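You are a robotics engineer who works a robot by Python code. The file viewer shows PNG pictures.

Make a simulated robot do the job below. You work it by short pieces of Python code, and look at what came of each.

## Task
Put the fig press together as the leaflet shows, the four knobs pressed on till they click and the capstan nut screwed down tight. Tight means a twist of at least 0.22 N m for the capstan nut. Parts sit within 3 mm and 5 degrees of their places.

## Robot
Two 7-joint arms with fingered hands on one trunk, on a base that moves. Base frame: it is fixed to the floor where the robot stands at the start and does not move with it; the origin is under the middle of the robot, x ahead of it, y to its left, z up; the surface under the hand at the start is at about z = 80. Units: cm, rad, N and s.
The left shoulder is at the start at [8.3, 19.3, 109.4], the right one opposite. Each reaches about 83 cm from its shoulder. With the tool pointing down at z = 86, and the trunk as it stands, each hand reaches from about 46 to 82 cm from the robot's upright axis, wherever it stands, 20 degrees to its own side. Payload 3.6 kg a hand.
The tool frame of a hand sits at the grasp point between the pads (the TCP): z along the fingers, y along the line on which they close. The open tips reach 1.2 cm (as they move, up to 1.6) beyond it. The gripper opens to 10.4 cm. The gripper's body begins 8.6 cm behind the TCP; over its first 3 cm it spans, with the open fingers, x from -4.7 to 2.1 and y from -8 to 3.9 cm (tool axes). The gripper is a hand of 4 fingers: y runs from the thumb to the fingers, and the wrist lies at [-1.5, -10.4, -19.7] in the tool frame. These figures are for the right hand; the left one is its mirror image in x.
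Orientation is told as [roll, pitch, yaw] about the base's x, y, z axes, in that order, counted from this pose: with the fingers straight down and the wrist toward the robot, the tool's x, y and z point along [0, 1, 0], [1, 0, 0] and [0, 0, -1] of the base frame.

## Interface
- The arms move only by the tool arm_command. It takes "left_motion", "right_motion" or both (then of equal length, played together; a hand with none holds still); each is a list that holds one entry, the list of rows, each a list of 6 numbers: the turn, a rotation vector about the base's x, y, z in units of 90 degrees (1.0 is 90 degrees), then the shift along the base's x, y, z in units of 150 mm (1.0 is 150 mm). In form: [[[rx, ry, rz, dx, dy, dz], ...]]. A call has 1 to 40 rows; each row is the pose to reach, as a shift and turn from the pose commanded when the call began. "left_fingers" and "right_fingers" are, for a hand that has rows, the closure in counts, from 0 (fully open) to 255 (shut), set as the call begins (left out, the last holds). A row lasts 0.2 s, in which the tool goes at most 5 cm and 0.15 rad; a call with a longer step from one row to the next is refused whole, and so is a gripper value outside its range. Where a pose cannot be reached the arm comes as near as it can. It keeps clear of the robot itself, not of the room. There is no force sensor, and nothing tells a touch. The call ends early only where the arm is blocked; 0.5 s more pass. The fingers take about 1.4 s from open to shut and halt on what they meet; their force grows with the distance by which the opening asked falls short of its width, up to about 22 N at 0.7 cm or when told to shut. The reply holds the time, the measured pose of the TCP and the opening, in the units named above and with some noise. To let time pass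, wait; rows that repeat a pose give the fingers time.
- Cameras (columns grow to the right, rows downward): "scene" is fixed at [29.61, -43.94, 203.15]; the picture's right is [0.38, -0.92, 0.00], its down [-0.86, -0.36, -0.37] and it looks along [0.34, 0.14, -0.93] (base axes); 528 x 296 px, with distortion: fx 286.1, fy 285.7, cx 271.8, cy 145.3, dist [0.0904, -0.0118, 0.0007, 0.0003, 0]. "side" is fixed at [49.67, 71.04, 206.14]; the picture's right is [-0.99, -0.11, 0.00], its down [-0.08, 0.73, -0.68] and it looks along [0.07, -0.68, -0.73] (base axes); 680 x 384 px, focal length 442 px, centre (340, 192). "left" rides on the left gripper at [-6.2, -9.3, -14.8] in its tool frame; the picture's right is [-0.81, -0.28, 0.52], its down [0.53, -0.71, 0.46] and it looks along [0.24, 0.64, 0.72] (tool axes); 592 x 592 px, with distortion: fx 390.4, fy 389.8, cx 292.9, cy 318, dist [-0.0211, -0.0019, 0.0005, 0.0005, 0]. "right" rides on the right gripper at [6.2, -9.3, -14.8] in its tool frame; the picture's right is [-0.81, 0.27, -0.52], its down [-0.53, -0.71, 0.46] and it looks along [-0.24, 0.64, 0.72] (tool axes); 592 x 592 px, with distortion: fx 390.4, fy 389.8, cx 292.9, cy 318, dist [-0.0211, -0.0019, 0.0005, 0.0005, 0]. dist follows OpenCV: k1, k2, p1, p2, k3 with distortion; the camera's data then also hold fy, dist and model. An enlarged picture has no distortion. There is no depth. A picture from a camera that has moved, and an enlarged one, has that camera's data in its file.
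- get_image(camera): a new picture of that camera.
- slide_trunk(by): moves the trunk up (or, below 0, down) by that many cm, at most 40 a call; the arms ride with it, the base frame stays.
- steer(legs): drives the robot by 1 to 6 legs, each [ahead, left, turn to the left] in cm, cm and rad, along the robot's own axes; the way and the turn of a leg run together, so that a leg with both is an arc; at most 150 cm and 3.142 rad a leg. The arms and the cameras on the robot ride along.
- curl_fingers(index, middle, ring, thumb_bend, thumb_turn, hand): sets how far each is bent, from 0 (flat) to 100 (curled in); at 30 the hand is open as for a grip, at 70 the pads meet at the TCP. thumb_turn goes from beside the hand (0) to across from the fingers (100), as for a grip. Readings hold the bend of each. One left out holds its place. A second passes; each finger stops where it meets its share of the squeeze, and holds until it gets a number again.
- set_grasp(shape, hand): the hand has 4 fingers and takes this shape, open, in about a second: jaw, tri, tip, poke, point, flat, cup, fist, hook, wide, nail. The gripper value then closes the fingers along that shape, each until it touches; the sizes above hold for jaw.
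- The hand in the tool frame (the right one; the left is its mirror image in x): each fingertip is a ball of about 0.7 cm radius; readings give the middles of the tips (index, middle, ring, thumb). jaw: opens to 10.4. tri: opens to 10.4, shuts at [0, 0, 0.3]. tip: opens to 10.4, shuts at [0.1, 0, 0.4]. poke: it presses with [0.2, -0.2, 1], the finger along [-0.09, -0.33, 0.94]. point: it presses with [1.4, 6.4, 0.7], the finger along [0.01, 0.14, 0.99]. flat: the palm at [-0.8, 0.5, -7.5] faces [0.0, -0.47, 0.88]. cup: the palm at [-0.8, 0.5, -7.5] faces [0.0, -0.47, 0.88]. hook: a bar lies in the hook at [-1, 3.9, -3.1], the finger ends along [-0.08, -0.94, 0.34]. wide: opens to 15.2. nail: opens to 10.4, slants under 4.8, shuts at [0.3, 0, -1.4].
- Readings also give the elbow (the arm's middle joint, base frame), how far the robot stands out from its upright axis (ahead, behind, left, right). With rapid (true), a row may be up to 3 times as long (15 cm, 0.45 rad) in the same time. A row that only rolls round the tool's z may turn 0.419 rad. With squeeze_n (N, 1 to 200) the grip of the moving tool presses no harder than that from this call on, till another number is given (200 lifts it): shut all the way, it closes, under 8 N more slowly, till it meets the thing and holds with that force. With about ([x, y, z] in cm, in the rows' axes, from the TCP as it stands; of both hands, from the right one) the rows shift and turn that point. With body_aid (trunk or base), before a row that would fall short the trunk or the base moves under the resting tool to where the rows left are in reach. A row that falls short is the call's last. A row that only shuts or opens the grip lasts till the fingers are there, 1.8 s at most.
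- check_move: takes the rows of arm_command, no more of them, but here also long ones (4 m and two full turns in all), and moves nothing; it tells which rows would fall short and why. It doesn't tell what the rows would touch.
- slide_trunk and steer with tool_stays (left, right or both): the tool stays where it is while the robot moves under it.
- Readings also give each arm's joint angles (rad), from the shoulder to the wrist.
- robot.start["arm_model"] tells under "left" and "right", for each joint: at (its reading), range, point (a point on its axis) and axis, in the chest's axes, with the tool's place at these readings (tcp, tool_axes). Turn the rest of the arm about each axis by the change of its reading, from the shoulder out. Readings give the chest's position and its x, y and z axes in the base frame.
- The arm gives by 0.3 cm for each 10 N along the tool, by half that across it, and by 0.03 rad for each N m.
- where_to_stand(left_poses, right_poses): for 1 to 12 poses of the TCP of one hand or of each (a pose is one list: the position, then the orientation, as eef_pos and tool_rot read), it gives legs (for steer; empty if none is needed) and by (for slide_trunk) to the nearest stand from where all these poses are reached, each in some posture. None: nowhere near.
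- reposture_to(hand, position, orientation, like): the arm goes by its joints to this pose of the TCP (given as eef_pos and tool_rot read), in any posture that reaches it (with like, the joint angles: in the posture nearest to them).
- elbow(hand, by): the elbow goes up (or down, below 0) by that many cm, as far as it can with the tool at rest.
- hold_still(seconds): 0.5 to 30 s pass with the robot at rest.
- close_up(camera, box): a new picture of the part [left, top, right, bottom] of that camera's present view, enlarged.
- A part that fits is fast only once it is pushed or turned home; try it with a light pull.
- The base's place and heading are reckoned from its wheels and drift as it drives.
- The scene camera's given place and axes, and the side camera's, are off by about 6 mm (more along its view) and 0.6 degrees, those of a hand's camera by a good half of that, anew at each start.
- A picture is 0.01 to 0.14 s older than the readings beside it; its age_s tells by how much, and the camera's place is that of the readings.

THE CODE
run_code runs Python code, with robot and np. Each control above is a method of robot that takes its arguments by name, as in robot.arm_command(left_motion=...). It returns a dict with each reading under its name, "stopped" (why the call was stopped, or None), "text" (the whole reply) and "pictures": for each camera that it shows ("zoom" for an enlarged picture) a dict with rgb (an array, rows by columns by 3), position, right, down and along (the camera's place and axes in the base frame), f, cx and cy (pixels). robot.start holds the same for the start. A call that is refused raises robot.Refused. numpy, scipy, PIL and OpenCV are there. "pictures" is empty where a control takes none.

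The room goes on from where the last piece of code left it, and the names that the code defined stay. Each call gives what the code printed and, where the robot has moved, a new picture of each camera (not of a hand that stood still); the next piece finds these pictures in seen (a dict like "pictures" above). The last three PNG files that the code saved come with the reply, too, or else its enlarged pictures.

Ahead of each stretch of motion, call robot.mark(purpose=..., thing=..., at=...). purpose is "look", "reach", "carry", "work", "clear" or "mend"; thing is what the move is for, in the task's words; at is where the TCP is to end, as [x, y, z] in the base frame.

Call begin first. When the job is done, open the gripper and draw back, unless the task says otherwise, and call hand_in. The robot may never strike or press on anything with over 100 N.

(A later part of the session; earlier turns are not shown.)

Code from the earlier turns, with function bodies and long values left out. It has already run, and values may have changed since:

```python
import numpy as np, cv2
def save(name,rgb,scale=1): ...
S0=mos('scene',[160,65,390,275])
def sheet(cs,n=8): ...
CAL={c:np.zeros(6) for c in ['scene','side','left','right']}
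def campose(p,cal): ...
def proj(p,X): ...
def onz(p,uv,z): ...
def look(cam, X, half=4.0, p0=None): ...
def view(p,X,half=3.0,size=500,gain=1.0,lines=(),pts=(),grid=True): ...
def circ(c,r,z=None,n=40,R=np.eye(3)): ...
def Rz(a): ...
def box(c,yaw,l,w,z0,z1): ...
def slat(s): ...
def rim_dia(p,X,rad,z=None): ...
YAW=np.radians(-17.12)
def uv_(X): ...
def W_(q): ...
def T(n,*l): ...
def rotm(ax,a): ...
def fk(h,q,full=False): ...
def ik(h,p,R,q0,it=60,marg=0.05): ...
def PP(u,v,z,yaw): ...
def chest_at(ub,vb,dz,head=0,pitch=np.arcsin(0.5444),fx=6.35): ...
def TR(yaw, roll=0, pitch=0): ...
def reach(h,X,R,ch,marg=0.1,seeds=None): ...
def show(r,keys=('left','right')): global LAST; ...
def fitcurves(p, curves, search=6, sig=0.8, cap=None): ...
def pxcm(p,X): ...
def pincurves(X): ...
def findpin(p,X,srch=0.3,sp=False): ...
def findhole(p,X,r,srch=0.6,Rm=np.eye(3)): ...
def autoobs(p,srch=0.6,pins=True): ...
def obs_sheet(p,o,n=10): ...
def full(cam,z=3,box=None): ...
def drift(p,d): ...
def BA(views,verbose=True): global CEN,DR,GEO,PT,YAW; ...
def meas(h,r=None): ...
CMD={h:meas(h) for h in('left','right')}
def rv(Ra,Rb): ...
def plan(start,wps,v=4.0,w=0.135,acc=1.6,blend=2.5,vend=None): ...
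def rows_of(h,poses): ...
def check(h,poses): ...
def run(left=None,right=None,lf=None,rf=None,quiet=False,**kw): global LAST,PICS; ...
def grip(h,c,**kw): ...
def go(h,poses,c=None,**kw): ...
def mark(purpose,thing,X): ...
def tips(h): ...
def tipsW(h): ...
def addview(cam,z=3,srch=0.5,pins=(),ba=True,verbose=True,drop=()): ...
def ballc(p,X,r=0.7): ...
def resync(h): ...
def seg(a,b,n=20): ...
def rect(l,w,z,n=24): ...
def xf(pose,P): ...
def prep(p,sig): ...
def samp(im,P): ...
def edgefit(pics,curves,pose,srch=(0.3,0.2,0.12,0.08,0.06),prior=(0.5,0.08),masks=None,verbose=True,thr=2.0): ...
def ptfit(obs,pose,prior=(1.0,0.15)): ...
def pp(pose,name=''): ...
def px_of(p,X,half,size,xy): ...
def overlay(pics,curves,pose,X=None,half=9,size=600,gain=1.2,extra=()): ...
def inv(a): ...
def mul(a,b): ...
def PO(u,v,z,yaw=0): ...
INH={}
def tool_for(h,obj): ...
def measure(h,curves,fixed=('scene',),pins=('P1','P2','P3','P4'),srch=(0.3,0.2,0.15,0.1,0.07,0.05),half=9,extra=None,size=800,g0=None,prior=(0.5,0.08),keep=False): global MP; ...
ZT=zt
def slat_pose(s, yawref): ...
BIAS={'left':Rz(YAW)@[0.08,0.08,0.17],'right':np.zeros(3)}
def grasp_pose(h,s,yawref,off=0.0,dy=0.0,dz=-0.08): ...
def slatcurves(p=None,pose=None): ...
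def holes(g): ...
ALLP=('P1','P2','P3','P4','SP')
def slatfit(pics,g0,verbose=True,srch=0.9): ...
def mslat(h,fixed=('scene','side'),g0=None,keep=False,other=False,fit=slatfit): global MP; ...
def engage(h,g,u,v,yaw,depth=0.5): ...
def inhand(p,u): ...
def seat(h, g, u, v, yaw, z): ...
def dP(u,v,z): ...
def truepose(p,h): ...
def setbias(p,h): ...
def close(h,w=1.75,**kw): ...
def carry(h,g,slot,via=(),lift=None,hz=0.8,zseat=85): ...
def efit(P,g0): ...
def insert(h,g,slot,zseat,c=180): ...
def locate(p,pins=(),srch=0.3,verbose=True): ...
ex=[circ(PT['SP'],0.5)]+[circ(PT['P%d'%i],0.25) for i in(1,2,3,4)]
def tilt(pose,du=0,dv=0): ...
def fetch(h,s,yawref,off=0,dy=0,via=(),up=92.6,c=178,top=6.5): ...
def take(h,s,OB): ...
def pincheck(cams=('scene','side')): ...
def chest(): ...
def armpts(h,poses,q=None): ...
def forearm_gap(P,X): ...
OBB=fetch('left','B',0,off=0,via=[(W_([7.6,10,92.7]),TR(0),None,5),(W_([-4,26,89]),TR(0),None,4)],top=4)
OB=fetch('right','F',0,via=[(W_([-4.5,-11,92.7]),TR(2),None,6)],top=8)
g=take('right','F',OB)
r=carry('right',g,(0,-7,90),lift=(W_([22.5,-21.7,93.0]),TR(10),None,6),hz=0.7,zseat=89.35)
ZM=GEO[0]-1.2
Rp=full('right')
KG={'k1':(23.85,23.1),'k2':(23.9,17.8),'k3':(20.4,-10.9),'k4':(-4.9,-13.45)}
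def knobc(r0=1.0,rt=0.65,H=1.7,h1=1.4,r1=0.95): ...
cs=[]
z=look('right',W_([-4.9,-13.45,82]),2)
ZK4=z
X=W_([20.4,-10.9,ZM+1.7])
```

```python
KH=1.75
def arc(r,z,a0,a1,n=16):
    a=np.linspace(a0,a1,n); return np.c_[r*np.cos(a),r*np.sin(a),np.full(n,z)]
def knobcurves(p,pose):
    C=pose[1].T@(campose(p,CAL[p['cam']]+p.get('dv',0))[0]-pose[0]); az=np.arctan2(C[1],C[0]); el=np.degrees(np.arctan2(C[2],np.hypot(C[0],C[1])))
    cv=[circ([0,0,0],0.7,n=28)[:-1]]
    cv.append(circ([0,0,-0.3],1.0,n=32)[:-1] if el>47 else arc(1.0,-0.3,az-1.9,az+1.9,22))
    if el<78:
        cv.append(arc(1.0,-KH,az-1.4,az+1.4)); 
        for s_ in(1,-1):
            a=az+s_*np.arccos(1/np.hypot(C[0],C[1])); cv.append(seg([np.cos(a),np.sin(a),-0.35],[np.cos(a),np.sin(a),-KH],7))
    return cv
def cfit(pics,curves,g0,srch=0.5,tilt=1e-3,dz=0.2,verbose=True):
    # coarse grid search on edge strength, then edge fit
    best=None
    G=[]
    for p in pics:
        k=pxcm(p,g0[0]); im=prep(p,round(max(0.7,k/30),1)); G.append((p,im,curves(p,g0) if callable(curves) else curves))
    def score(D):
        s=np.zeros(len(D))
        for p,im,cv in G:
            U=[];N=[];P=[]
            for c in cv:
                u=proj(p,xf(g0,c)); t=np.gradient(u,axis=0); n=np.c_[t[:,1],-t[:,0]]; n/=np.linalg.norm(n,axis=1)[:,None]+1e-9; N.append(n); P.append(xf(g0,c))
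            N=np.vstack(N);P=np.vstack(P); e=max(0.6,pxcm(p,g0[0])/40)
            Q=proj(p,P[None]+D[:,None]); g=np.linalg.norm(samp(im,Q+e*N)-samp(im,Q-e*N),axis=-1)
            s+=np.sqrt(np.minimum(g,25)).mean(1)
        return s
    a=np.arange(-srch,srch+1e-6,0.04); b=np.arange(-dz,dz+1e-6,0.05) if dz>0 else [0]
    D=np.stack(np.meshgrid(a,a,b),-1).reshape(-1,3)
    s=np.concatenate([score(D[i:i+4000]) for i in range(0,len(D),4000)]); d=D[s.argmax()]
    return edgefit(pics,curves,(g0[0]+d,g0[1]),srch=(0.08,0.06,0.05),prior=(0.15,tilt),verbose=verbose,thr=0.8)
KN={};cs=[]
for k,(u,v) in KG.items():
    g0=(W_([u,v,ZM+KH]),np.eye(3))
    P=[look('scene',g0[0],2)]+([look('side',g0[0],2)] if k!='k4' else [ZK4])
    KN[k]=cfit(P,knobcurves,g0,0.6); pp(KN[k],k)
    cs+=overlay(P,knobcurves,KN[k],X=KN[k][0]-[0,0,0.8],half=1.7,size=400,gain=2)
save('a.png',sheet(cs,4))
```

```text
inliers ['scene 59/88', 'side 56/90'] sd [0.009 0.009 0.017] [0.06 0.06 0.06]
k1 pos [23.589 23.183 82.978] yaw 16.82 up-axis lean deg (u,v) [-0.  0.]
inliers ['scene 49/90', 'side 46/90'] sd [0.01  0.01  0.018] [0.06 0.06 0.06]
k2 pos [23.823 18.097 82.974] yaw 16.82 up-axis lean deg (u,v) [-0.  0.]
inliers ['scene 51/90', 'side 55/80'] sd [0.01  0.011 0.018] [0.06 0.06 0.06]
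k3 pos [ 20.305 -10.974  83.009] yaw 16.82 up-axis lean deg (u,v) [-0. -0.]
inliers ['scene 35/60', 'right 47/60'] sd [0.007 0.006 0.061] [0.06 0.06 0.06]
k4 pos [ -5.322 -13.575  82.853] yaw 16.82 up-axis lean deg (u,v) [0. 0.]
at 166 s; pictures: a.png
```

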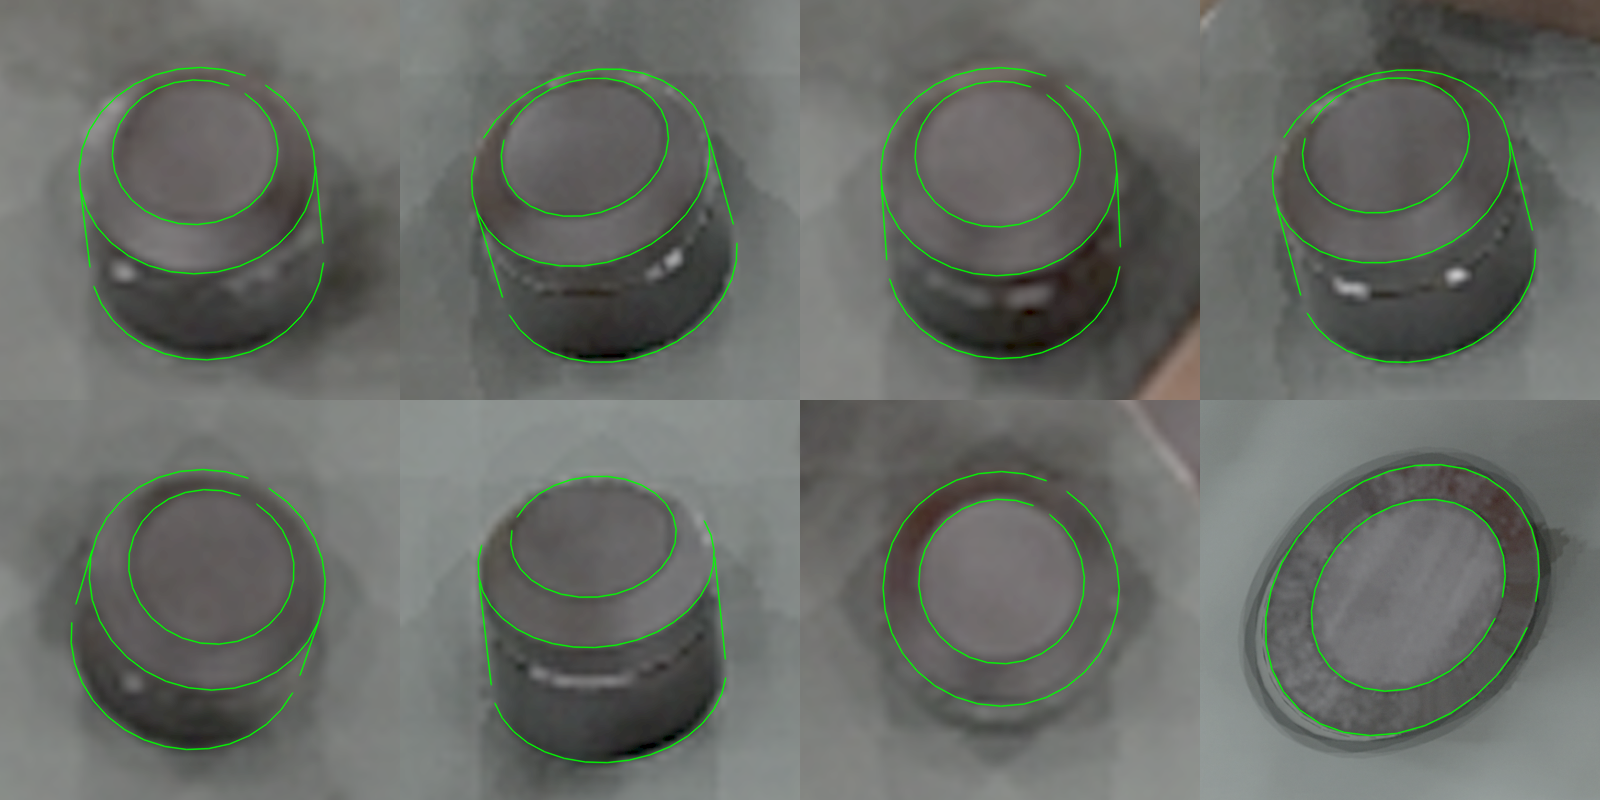

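```python
KH=1.8
BIAS['right']=Rz(YAW)@[0.0,0.05,-0.08]
def knob_pose(h,k,yaw,dz=1.55):
    R=TR(yaw); return np.r_[KN[k][0][:2],ZM+dz]-BIAS[h],R
X,R=knob_pose('right','k4',0); p0,Rr=CMD['right']
ps=plan(CMD['right'],[(np.r_[p0[:2],92.3],Rr,3.0,1.2),(W_([-2,-15,92.3]),TR(45),None,3),(X+dP(0,-0.5,7.0),TR(5),None,3),(X+[0,0,3],R,None,1),(X,R,1.5)],v=3.8)
print(' '.join(str(uv_(p).round(1).tolist()) for p,R_ in ps))
t=check('right',ps); assert t.startswith('every'),t
mark('reach','knob',X); go('right',ps,c=176)
Lp=full('left'); o=locate(Lp,ALLP); setbias(Lp,'left')
g=take('left','B',OBB)
```

```text
[-0.1, -6.9, 90.9] [-0.2, -7.7, 92.3] [-0.6, -9.1, 92.3] [-0.9, -10.5, 92.3] [-1.3, -12.0, 92.3] [-1.6, -13.4, 92.3] [-2.0, -14.6, 92.2] [-2.6, -14.9, 91.9] [-3.2, -14.7, 91.4] [-3.8, -14.5, 90.9] [-4.5, -14.4, 90.4] [-5.1, -14.2, 89.8] [-5.3, -13.8, 87.2] [-5.3, -13.6, 85.3] [-5.3, -13.6, 83.9] [-5.3, -13.6, 82.8]
right n=16 t=170.0 pos(press) [ -5.52 -13.57  82.69] err [-0.2   0.05 -0.08] rot err mrad [5. 3. 6.] w 3.21 q [ 1.09  0.93 -1.35  2.31  0.21 -1.39  1.4 ]
NOTE ["right joints allow a turn about the tool's z of: [0.698, -4.538]"]
landmarks {'B1': 0.1, 'plate': 0.2} dv [ 0.1   0.02 -0.02] [-0.9  0.7 -0.7]
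bias left [ 0.02 -0.06  0.18] [-2. -5.  0.]
left n=1 t=171.1 pos(press) [-10.17  28.88  82.41] err [0.07 0.04 0.22] rot err mrad [-2. -6. -0.] w 1.58 q [ 0.82  1.48 -1.22  2.37  0.12 -0.91  1.51]
NOTE ["left joints allow a turn about the tool's z of: [0.524, -1.745]"]
[[-0.82, 1.1, 0.4], [0.96, 1.41, 0.43], [2.52, -0.72, -5.76], [0.01, -1.61, 0.24]]
landmarks {'plate': 0.1} dv [0.05 0.02 0.03] [-0.5  1.   0.2]
holes seen [('left', 7), ('left', -7), ('side', 7)]
res [-0.1  0.4  0.3 -0.2 -0.5 -0. ]
inliers ['left 106/153', 'scene 30/64', 'side 84/152'] sd [0.006 0.006 0.01 ] [0.1  0.28 0.05]
 pos [-10.29   28.995  82.227] yaw 3.22 up-axis lean deg (u,v) [ 0.22 -1.61]
hole mouths [[-10.69, 36.01, 81.22], [-9.9, 22.04, 80.83]]
in hand [ 0.154 -0.091  0.109]
at 171 s; pictures: scene, right, left, side, a.png
```

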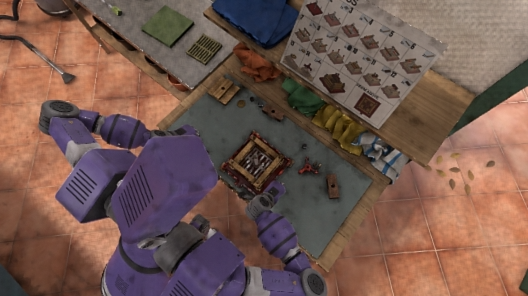

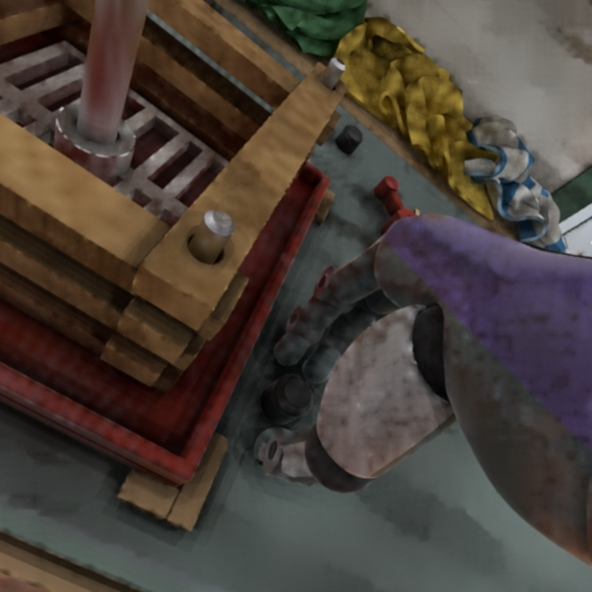

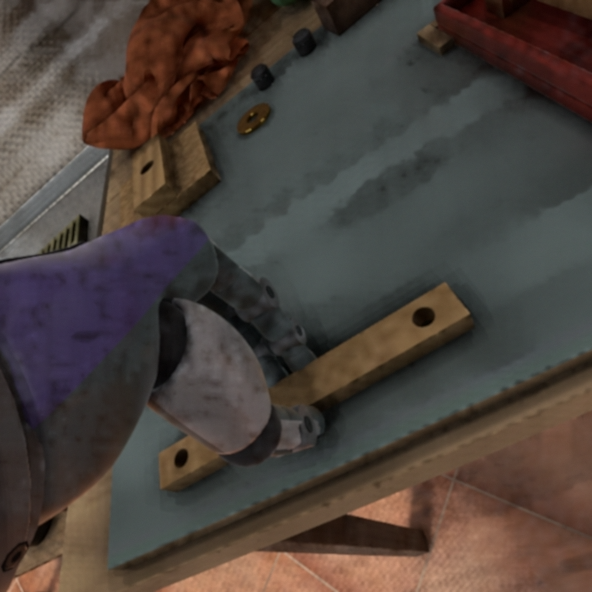

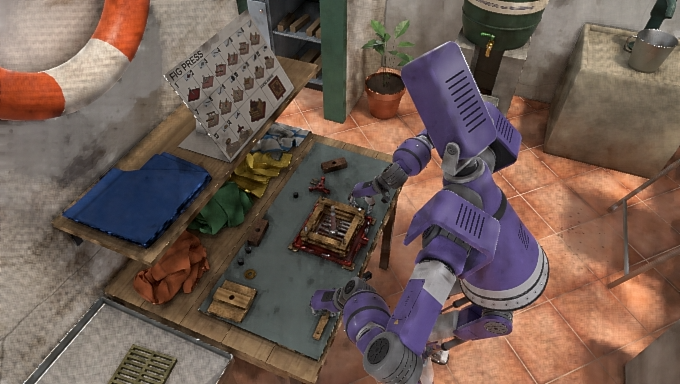

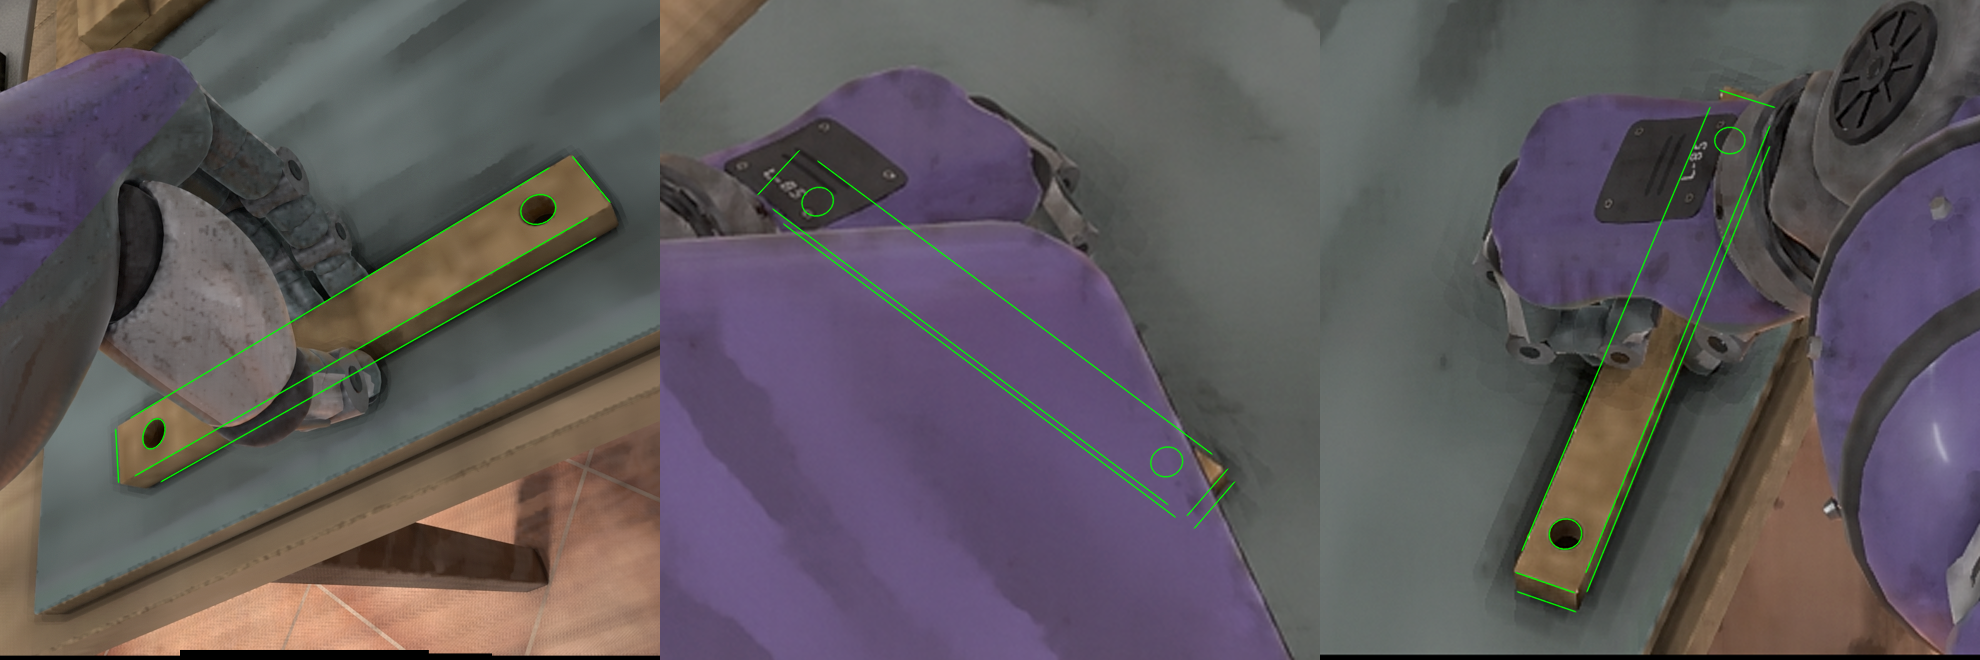

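```python
HIDE={'P1','P3'}
g=(np.r_[g[0][:2],82.33],Rz(YAW+np.radians(3.2)))
p0,Rr=CMD['left']
r=carry('left',g,(0,7,-90),lift=(p0+dP(0.3,0,3.0),Rr,None,1.5),via=[(W_([-4.5,24,92.8]),TR(-35),None,5)],hz=0.7,zseat=89.35)
if r is not None:
    g2=mslat('left')
    H=holes(g2)
    if np.abs(H[:,1]-7).max()<0.9:
        g2,ok=insert('left',g2,(0,7,-90),89.42); print(ok)
```

```text
[-10.2, 29.0, 83.6] [-9.5, 28.6, 86.0] [-8.4, 27.6, 87.5] [-7.3, 26.7, 89.0] [-6.2, 25.7, 90.5] [-5.2, 24.6, 91.9] [-4.3, 23.0, 92.7] [-3.6, 20.9, 93.0] [-3.0, 18.6, 93.0] [-2.4, 16.2, 93.0] [-1.8, 13.9, 93.0] [-1.2, 11.5, 93.0] [-0.6, 9.2, 93.0] [-0.1, 7.5, 93.0] [-0.0, 7.0, 92.3]
left n=15 t=174.5 pos(press) [-0.18  6.89 92.55] err [-0.02 -0.07  0.35] rot err mrad [-2.  3. -3.] w 1.32 q [ 1.44  0.78 -1.14  1.85  1.6  -1.17 -0.68]
NOTE ["left joints allow a turn about the tool's z of: [2.618, -3.142]"]
[[-0.94, 1.13, 0.47], [0.74, 1.23, 0.26], [2.51, -0.32, -6.6], [0.04, -1.67, 0.34]]
landmarks {'P4': 0.1} dv [-0.03  0.09  0.03] [-1.1 -0.4 -0. ]
holes seen [('left', 7), ('left', -7), ('scene', 7), ('scene', -7), ('side', -7)]
res [-0.6  1.1  0.7  0.3  1.4  1.1 -0.3  0.3  0.5 -1. ]
inliers ['left 85/148', 'scene 125/175', 'side 84/129'] sd [0.004 0.004 0.007] [0.29 0.12 0.04]
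 pos [-0.005  7.137 92.425] yaw -93.40 up-axis lean deg (u,v) [ 0.6  -1.37]
hole mouths [[6.97, 6.75, 91.14], [-7.01, 7.58, 91.31]]
left n=5 t=176.1 pos(press) [-0.03  6.91 90.97] err [0.11 0.11 0.1 ] rot err mrad [-6.  5.  1.] w 1.31 q [ 1.39  0.8  -1.14  1.87  1.56 -1.09 -0.64]
NOTE ["left joints allow a turn about the tool's z of: [2.793, -1.92]"]
landmarks {'P4': 0.1} dv [ 0.1  -0.   -0.01] [0.1 1.  0.4]
holes seen [('left', -7), ('scene', 7), ('scene', -7), ('side', -7)]
res [ 0.3  0.7 -0.1  0.1 -0.   0.1  0.3 -1.4]
inliers ['left 74/155', 'scene 112/172', 'side 78/136'] sd [0.005 0.005 0.007] [0.29 0.11 0.05]
 pos [-0.082  7.076 91.064] yaw -88.60 up-axis lean deg (u,v) [-4.48 -0.82]
hole mouths [[6.99, 7.26, 90.42], [-6.96, 6.93, 89.32]]
NOT ENGAGED [0.258 0.079]
False
at 176 s; pictures: scene, left, side, a.png
```

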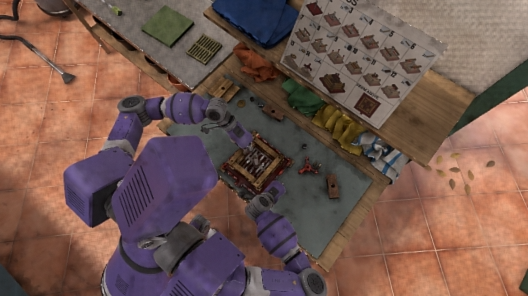

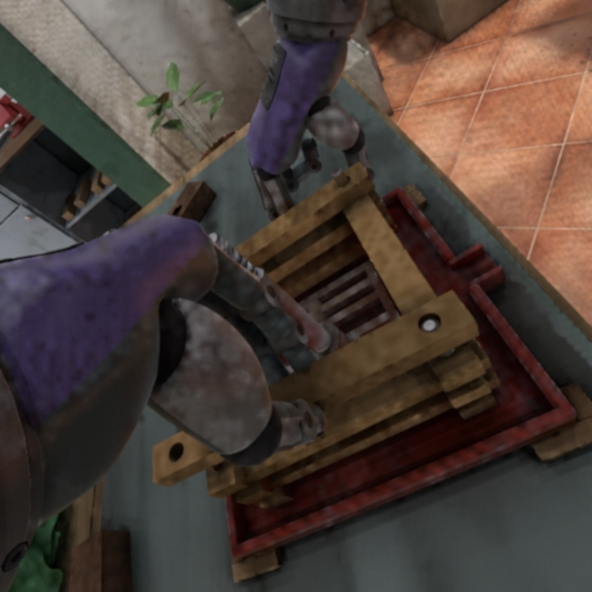

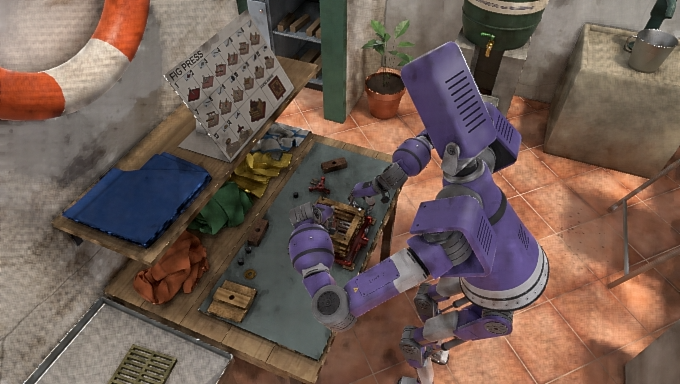

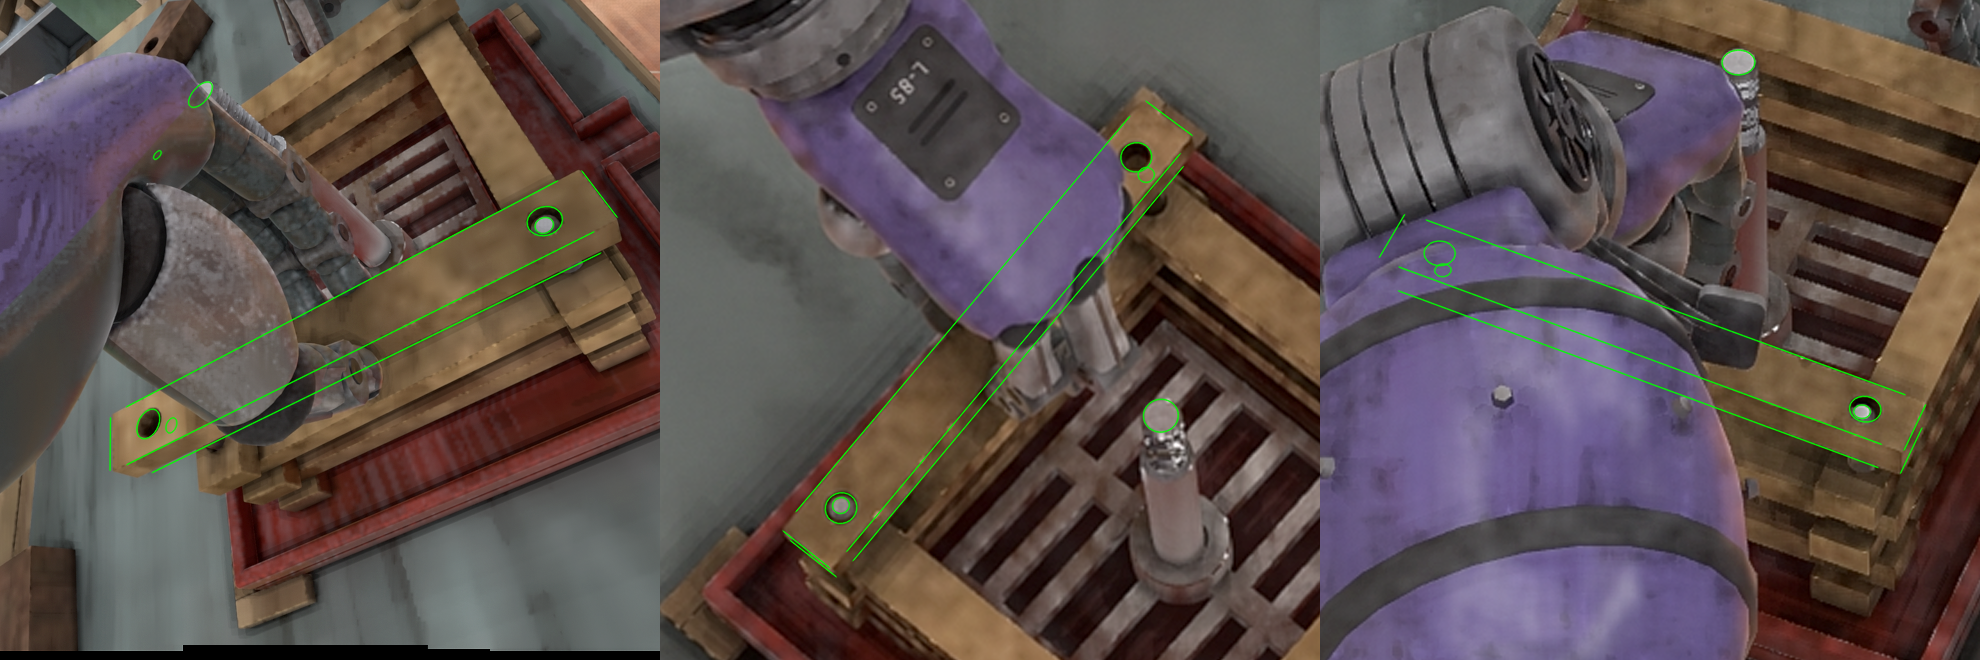

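```python
h='left'; INH[h]=mul(inv(CMD[h]),g2)
mark('mend','slat',tool_for(h,PO(0,7,90.8,-90))[0])
a=(g2[0]+[0,0,0.22],g2[1])
b=tilt(PO(-0.05,6.93,g2[0][2]+0.22,-90.3),du=-4.48,dv=-0.8)
c=tilt(PO(-0.03,6.96,90.8,-90.2),du=-3.6,dv=-0.4)
ps=[tool_for(h,a),tool_for(h,b)]+plan(tool_for(h,b),[tool_for(h,c)+(0.4,)])
r=go(h,ps); print(r['left_fingertips'])
g2=mslat(h,g0=tilt(PO(0,7,90.75,-90),du=-1))
```

```text
left n=4 t=177.3 pos(press) [-0.18  6.77 90.87] err [-0.09  0.08  0.26] rot err mrad [-1.  1. -2.] w 1.31 q [ 1.39  0.79 -1.14  1.84  1.58 -1.11 -0.68]
NOTE ["left joints allow a turn about the tool's z of: [2.618, -3.142]"]
[[-0.82, 1.19, 0.37], [0.71, 1.29, 0.38], [2.51, -0.32, -6.6], [-0.1, -1.78, 0.13]]
landmarks {'P4': 0.1} dv [-0.02  0.06  0.02] [-0.7 -0.2 -0. ]
holes seen [('left', 7), ('left', -7), ('scene', 7), ('scene', -7), ('side', -7)]
res [-1.1  1.8  1.   0.5  2.5  2.1 -0.5  0.4  0.8 -2. ]
inliers ['left 94/154', 'scene 102/174', 'side 76/141'] sd [0.005 0.005 0.007] [0.29 0.1  0.04]
 pos [-0.064  6.918 90.74 ] yaw -90.11 up-axis lean deg (u,v) [0.92 0.06]
hole mouths [[6.92, 6.9, 89.43], [-7.08, 6.93, 89.65]]
at 177 s; pictures: scene, side, a.png
```

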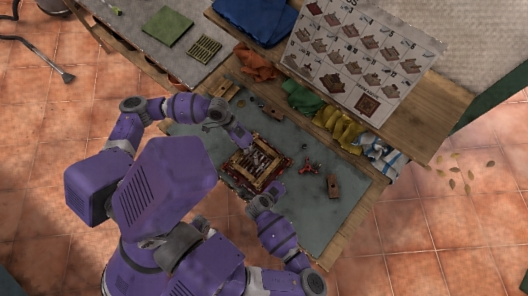

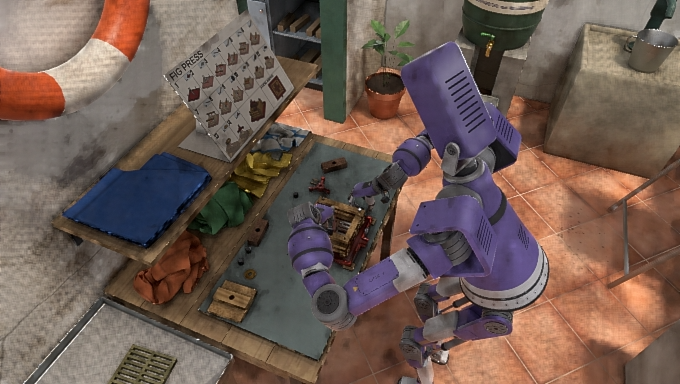

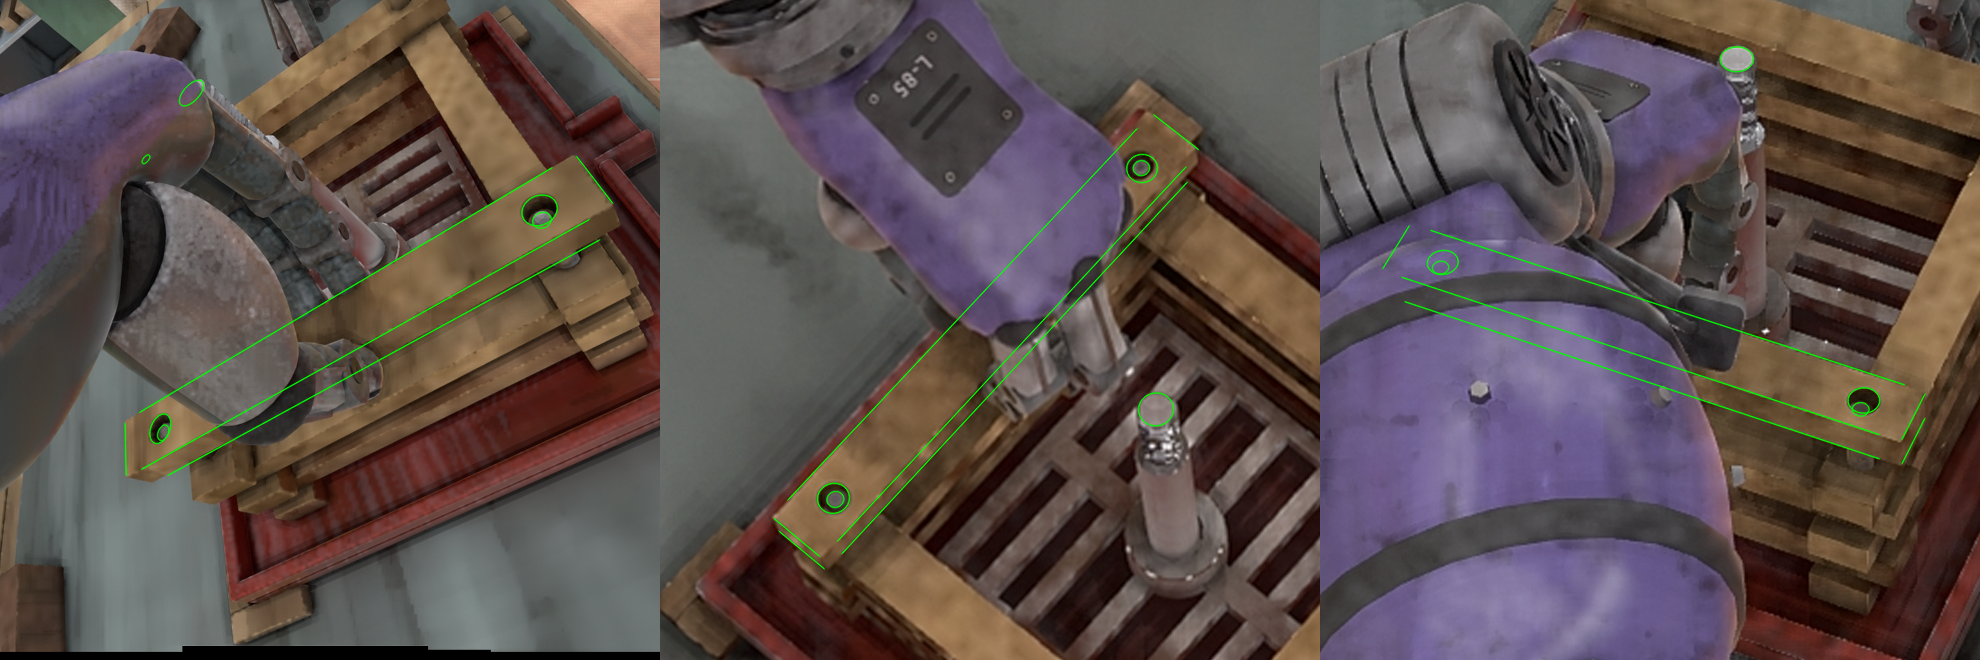

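```python
mark('carry','slat',tool_for(h,PO(0,7,89.42,-90))[0])
seat(h,g2,0,7,-90,89.42)
g=mslat(h,fit=efit)
assert abs(g[0][2]-89.42)<0.3
mark('clear','slat',CMD[h][0]+[0,0,3])
grip(h,178); HIDE=set()
for uv in [(568,100),(640,98),(520,66),(725,115),(765,215),(660,60)]: print(uv,uv_(onz(S0,uv,82)).round(1))
for k in('k1','k2'):
    X,R=knob_pose('left',k,0); print(k,check('left',[(CMD['left'][0]+[0,0,3],CMD['left'][1]),(X+[0,0,8],R),(X,R)])[:60])
```

```text
left n=2 t=178.2 pos(press) [-0.06  6.87 89.46] err [-0.03  0.1   0.17] rot err mrad [-1.  1. -4.] w 1.31 q [ 1.37  0.79 -1.15  1.83  1.56 -1.08 -0.7 ]
NOTE ["left joints allow a turn about the tool's z of: [2.618, -2.967]"]
landmarks {'blk2': 0.3, 'P4': 0.1} dv [-0.   -0.02  0.  ] [ 1.1 -0.3  0.7]
inliers ['left 73/145', 'scene 103/170', 'side 68/135'] sd [0.006 0.005 0.007] [0.28 0.11 0.04]
 pos [ 0.008  6.978 89.429] yaw -89.72 up-axis lean deg (u,v) [-0.55  0.29]
hole mouths [[7.02, 7.01, 88.3], [-6.98, 6.94, 88.16]]
left n=1 t=179.6 pos(press) [-0.05  6.89 89.47] err [-0.02  0.11  0.18] rot err mrad [-1.  1. -4.] w 3.34 q [ 1.37  0.79 -1.15  1.83  1.56 -1.09 -0.7 ]
NOTE ["left joints allow a turn about the tool's z of: [2.618, -2.967]"]
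(568, 100) [31.9 28.2 82. ]
(640, 98) [35.9 23.7 82. ]
(520, 66) [31.9 33.4 82. ]
(725, 115) [39.1 17.3 82. ]
(765, 215) [33.9  9.  82. ]
(660, 60) [39.8 24.8 82. ]
k1 every row is in reach
left fingertips at the last pose, as n
k2 every row is in reach
left fingertips at the last pose, as n
at 180 s; pictures: scene, left, side, a.png
```

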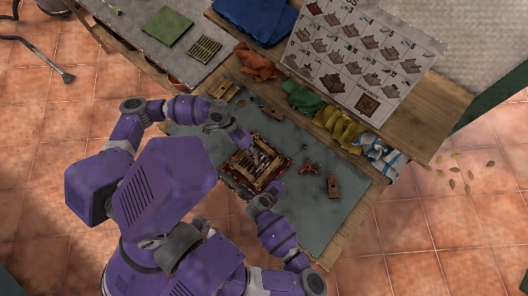

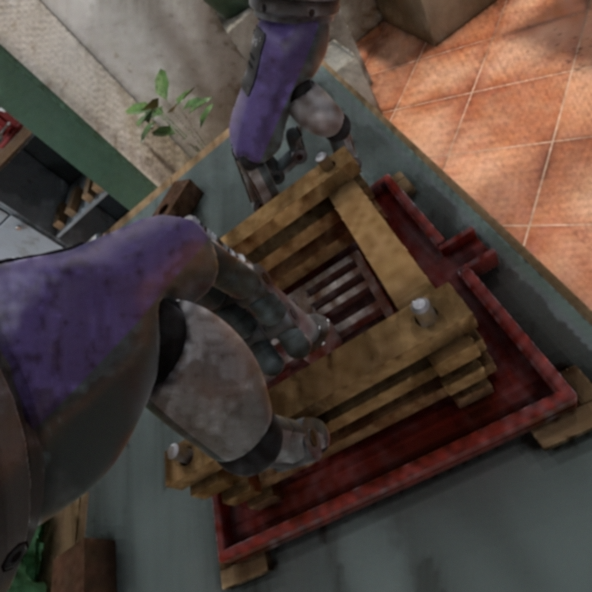

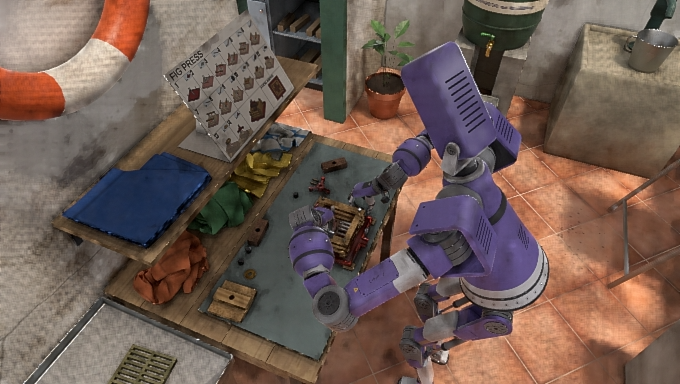

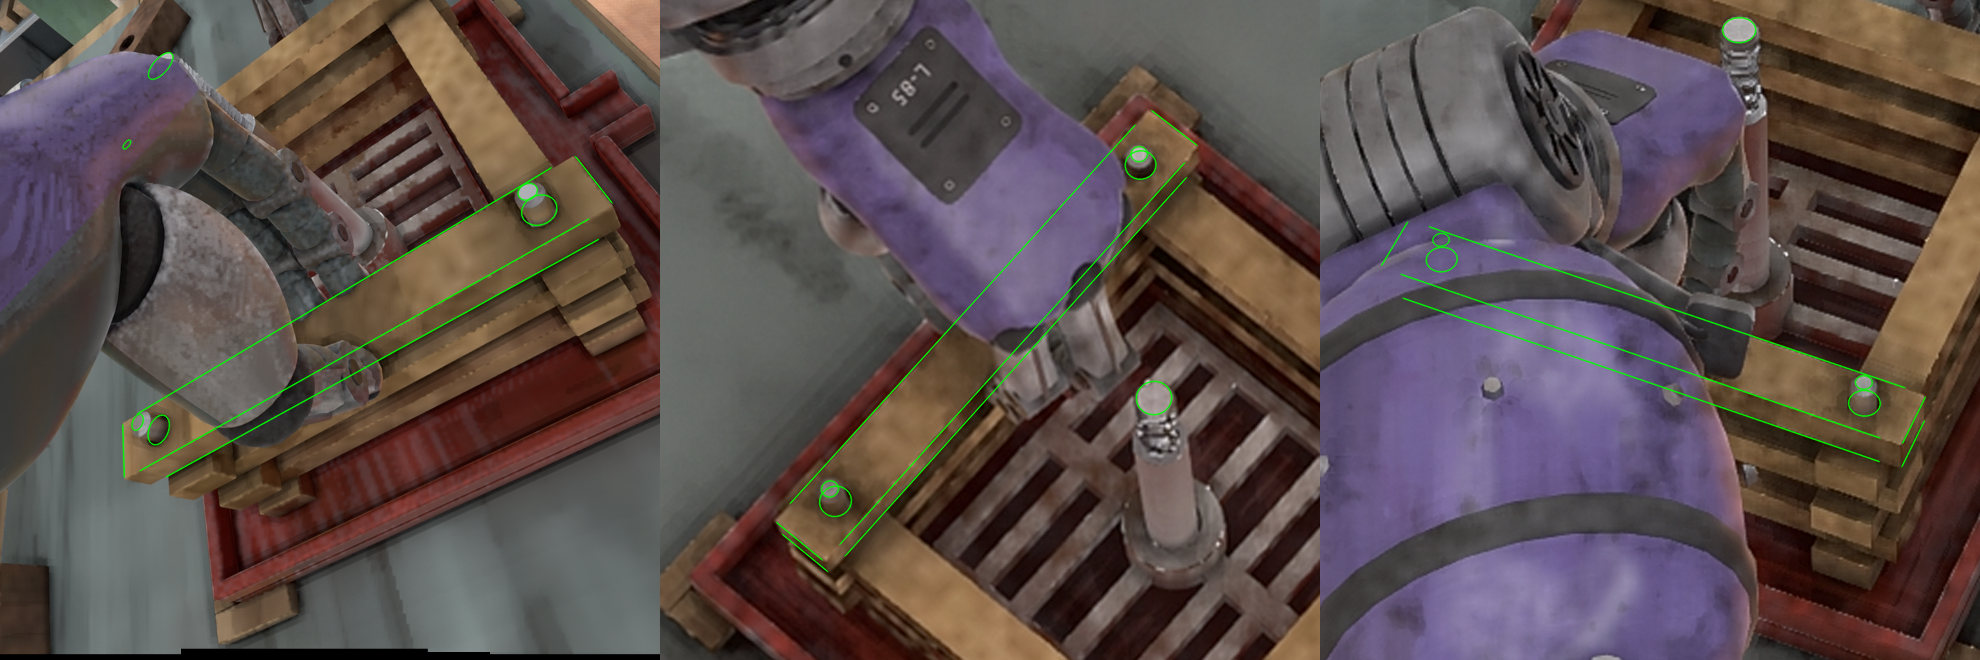

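```python
BIAS['left']=Rz(YAW)@[0.1,0.05,0.22]
X,R=knob_pose('left','k1',0); p0,Rr=CMD['left']
ps=plan(CMD['left'],[(np.r_[p0[:2],92.3],Rr,3.0,1.2),(W_([6,14,92.3]),TR(-60),None,5),(X+[0,0,7],R,None,4),(X,R,1.5)],v=3.8)
print(' '.join(str(uv_(p).round(1).tolist()) for p,R_ in ps))
t=check('left',ps); assert t.startswith('every'),t
mark('reach','knob',X); go('left',ps,c=176)
def mknob(h,g0,fixed=('scene','side'),srch=0.4,tilt=0.03,dz=0.3,half=2.6,other=False):
    global MP
    Hp=full(h); o=locate(Hp,ALLP)
    z=look(h,g0[0]-[0,0,0.8],2.5); z['dv']=Hp.get('dv',0)
    MP=[z]+[look(c,g0[0],3) for c in fixed]
    g=cfit(MP,knobcurves,g0,srch,tilt=tilt,dz=dz); pp(g); print('bottom',uv_(xf(g,[0,0,-KH])).round(2),'in hand',mul(inv(truepose(Hp,h)),g)[0].round(2))
    save('a.png',sheet(overlay(MP,knobcurves,g,X=g[0]-[0,0,0.8],half=half,size=500,gain=1.8,extra=ex)+[view(p,g[0]-[0,0,0.8],half,500,1.8,grid=False) for p in MP],len(MP)))
    return g
g=mknob('right',KN['k4'],fixed=(),tilt=1e-3,dz=0)
Z=[look('scene',W_([0,0,86]),12),look('side',W_([0,0,86]),12)]
save('b.png',sheet([view(p,W_([0,0,86]),13,900,1.4,grid=False) for p in Z],2))
```

```text
[-0.0, 6.8, 90.6] [0.7, 7.6, 92.3] [2.3, 9.5, 92.3] [3.9, 11.4, 92.3] [5.6, 13.2, 92.2] [7.5, 14.7, 92.0] [9.7, 15.9, 91.7] [11.9, 17.1, 91.3] [14.1, 18.2, 91.0] [16.3, 19.4, 90.6] [18.5, 20.5, 90.3] [20.7, 21.7, 89.9] [22.5, 22.6, 89.2] [23.2, 23.0, 87.9] [23.5, 23.1, 86.5] [23.5, 23.1, 85.0] [23.5, 23.1, 83.6] [23.5, 23.1, 82.5]
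left n=18 t=183.7 pos(press) [23.47 23.21 82.71] err [-0.02  0.08  0.24] rot err mrad [ 0. -3.  1.] w 3.34 q [ 1.41  0.55 -1.1   1.04  0.77 -0.86  0.54]
NOTE ["left joints allow a turn about the tool's z of: [0.698, -1.222]"]
landmarks {'P2': 0.5, 'P4': 0.3} dv [-0.03 -0.03 -0.04] [-1.2  1.3  2.2]
inliers ['right 57/90'] sd [0.022 0.027 0.046] [0.06 0.06 0.06]
 pos [ -5.354 -13.612  82.93 ] yaw 16.82 up-axis lean deg (u,v) [ 0. -0.]
bottom [ -5.35 -13.61  81.13] in hand [-0.07  0.11 -0.23]
at 184 s; pictures: scene, left, side, a.png, b.png
```

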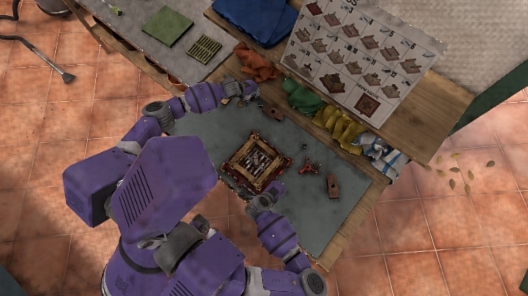

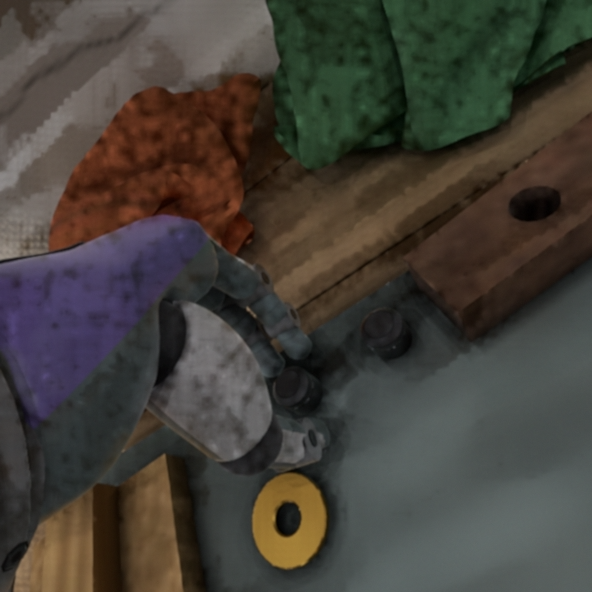

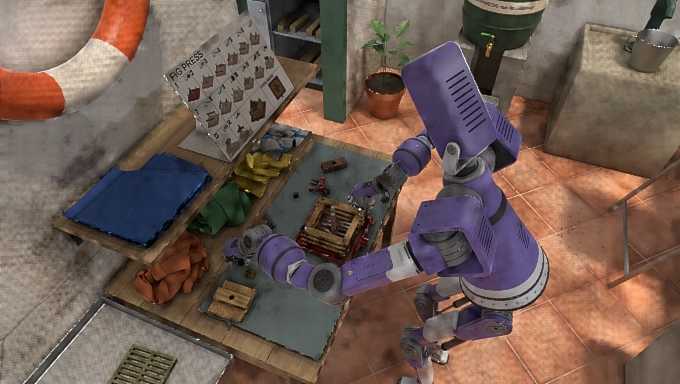

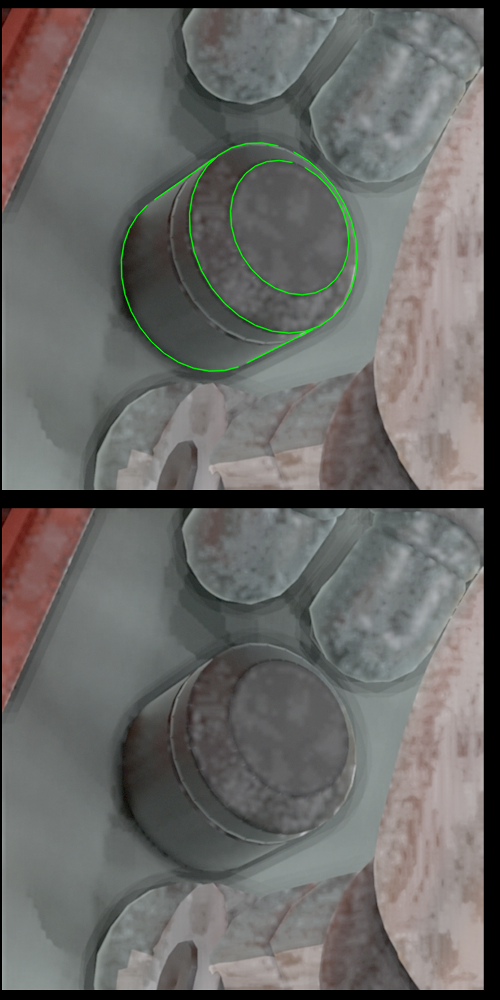

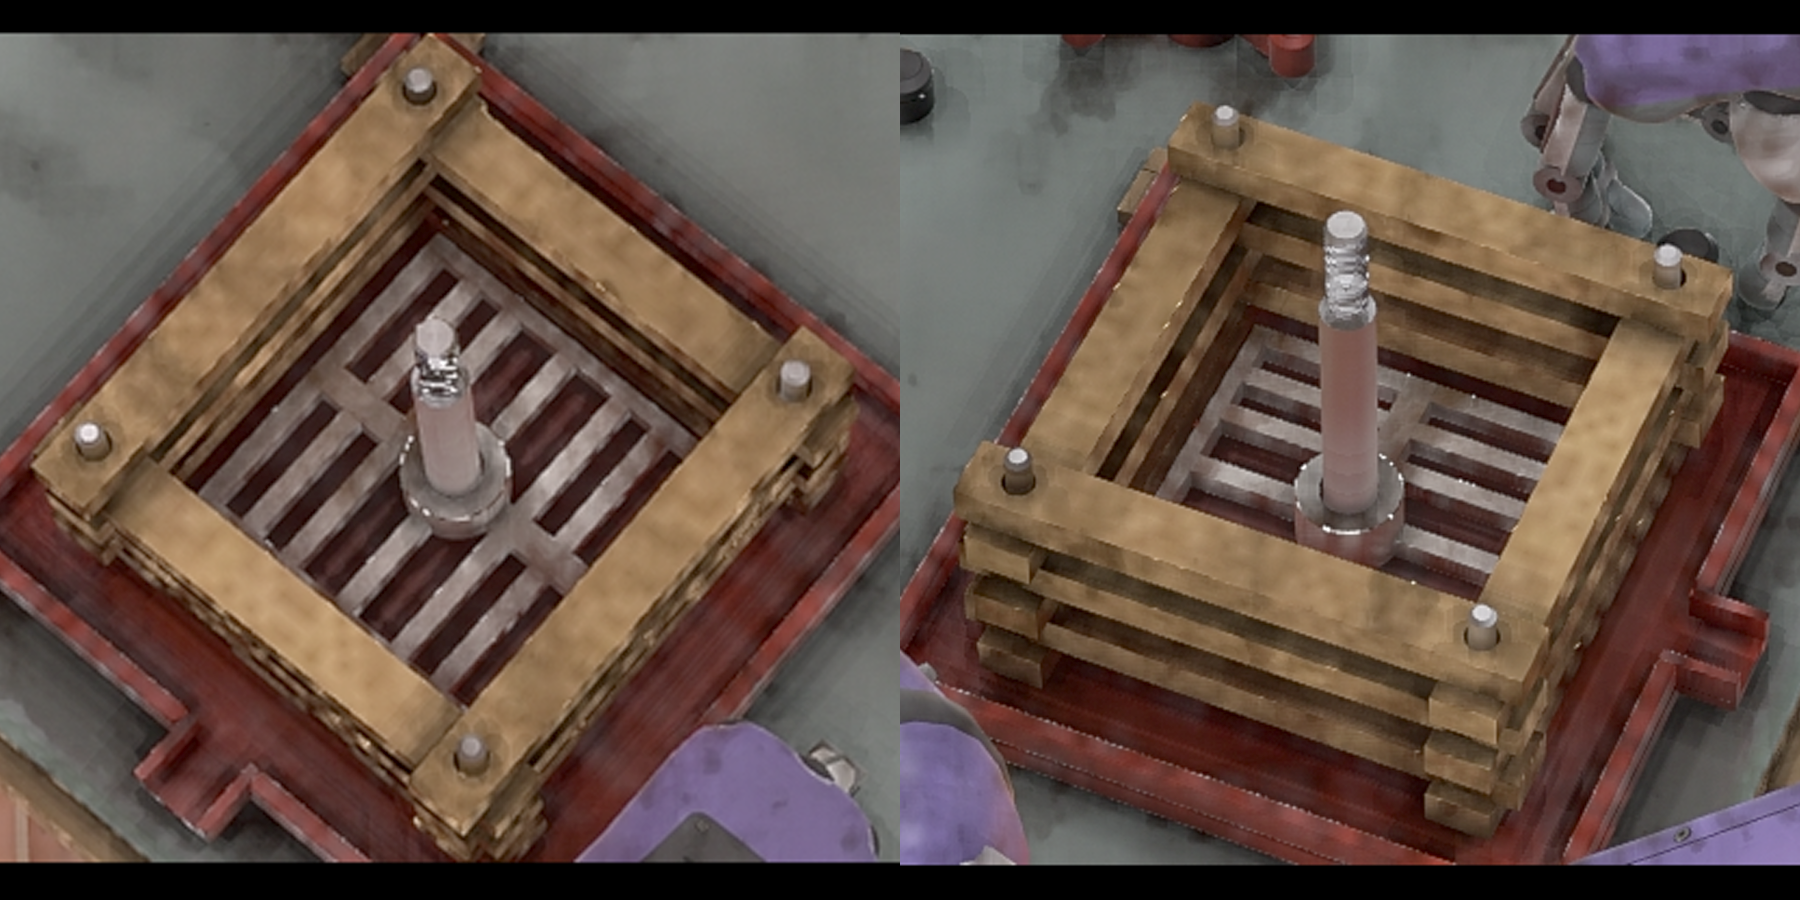

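```python
for nm,pose in(('left',PO(0,7,89.35,-90)),('right',PO(0,-7,89.35,90)),('near',PO(-7,0,88.15,0)),('far',PO(7,0,88.15,0))):
    pp(edgefit(Z,slatcurves,pose,srch=(0.2,0.1,0.07,0.05),verbose=False),nm)
mark('reach','knob',CMD['right'][0])
r=close('right',w=2.0)
g=mknob('right',g,fixed=(),tilt=0.03,dz=0)
```

```text
left pos [ 0.019  6.997 89.314] yaw -89.75 up-axis lean deg (u,v) [ 0.07 -0.44]
right pos [-0.068 -7.028 89.327] yaw 89.85 up-axis lean deg (u,v) [ 0.08 -0.18]
near pos [-7.034  0.011 88.223] yaw 0.17 up-axis lean deg (u,v) [-0.44  0.64]
far pos [ 7.044 -0.038 88.152] yaw -0.14 up-axis lean deg (u,v) [ 1.24 -0.  ]
right n=1 t=185.0 pos(press) [ -5.43 -13.57  82.68] err [-0.11  0.06 -0.09] rot err mrad [ 5.  2. -1.] w 1.36 q [ 1.09  0.93 -1.35  2.31  0.21 -1.4   1.4 ]
NOTE ["right joints allow a turn about the tool's z of: [0.698, -4.538]"]
[[0.93, 1.24, 0.38], [-0.91, 1.15, 0.32], [-2.45, -0.71, -5.6], [0.02, -1.69, 0.21]]
landmarks {'P2': 0.5, 'P4': 0.3} dv [-0.02 -0.03 -0.04] [-1.2  1.3  2.2]
inliers ['right 40/84'] sd [0.025 0.032 0.056] [0.51 0.49 1.71]
 pos [ -5.33  -13.537  82.907] yaw 16.99 up-axis lean deg (u,v) [0.15 0.46]
bottom [ -5.33 -13.55  81.11] in hand [ 0.01  0.13 -0.19]
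at 185 s; pictures: scene, right, side, a.png
```

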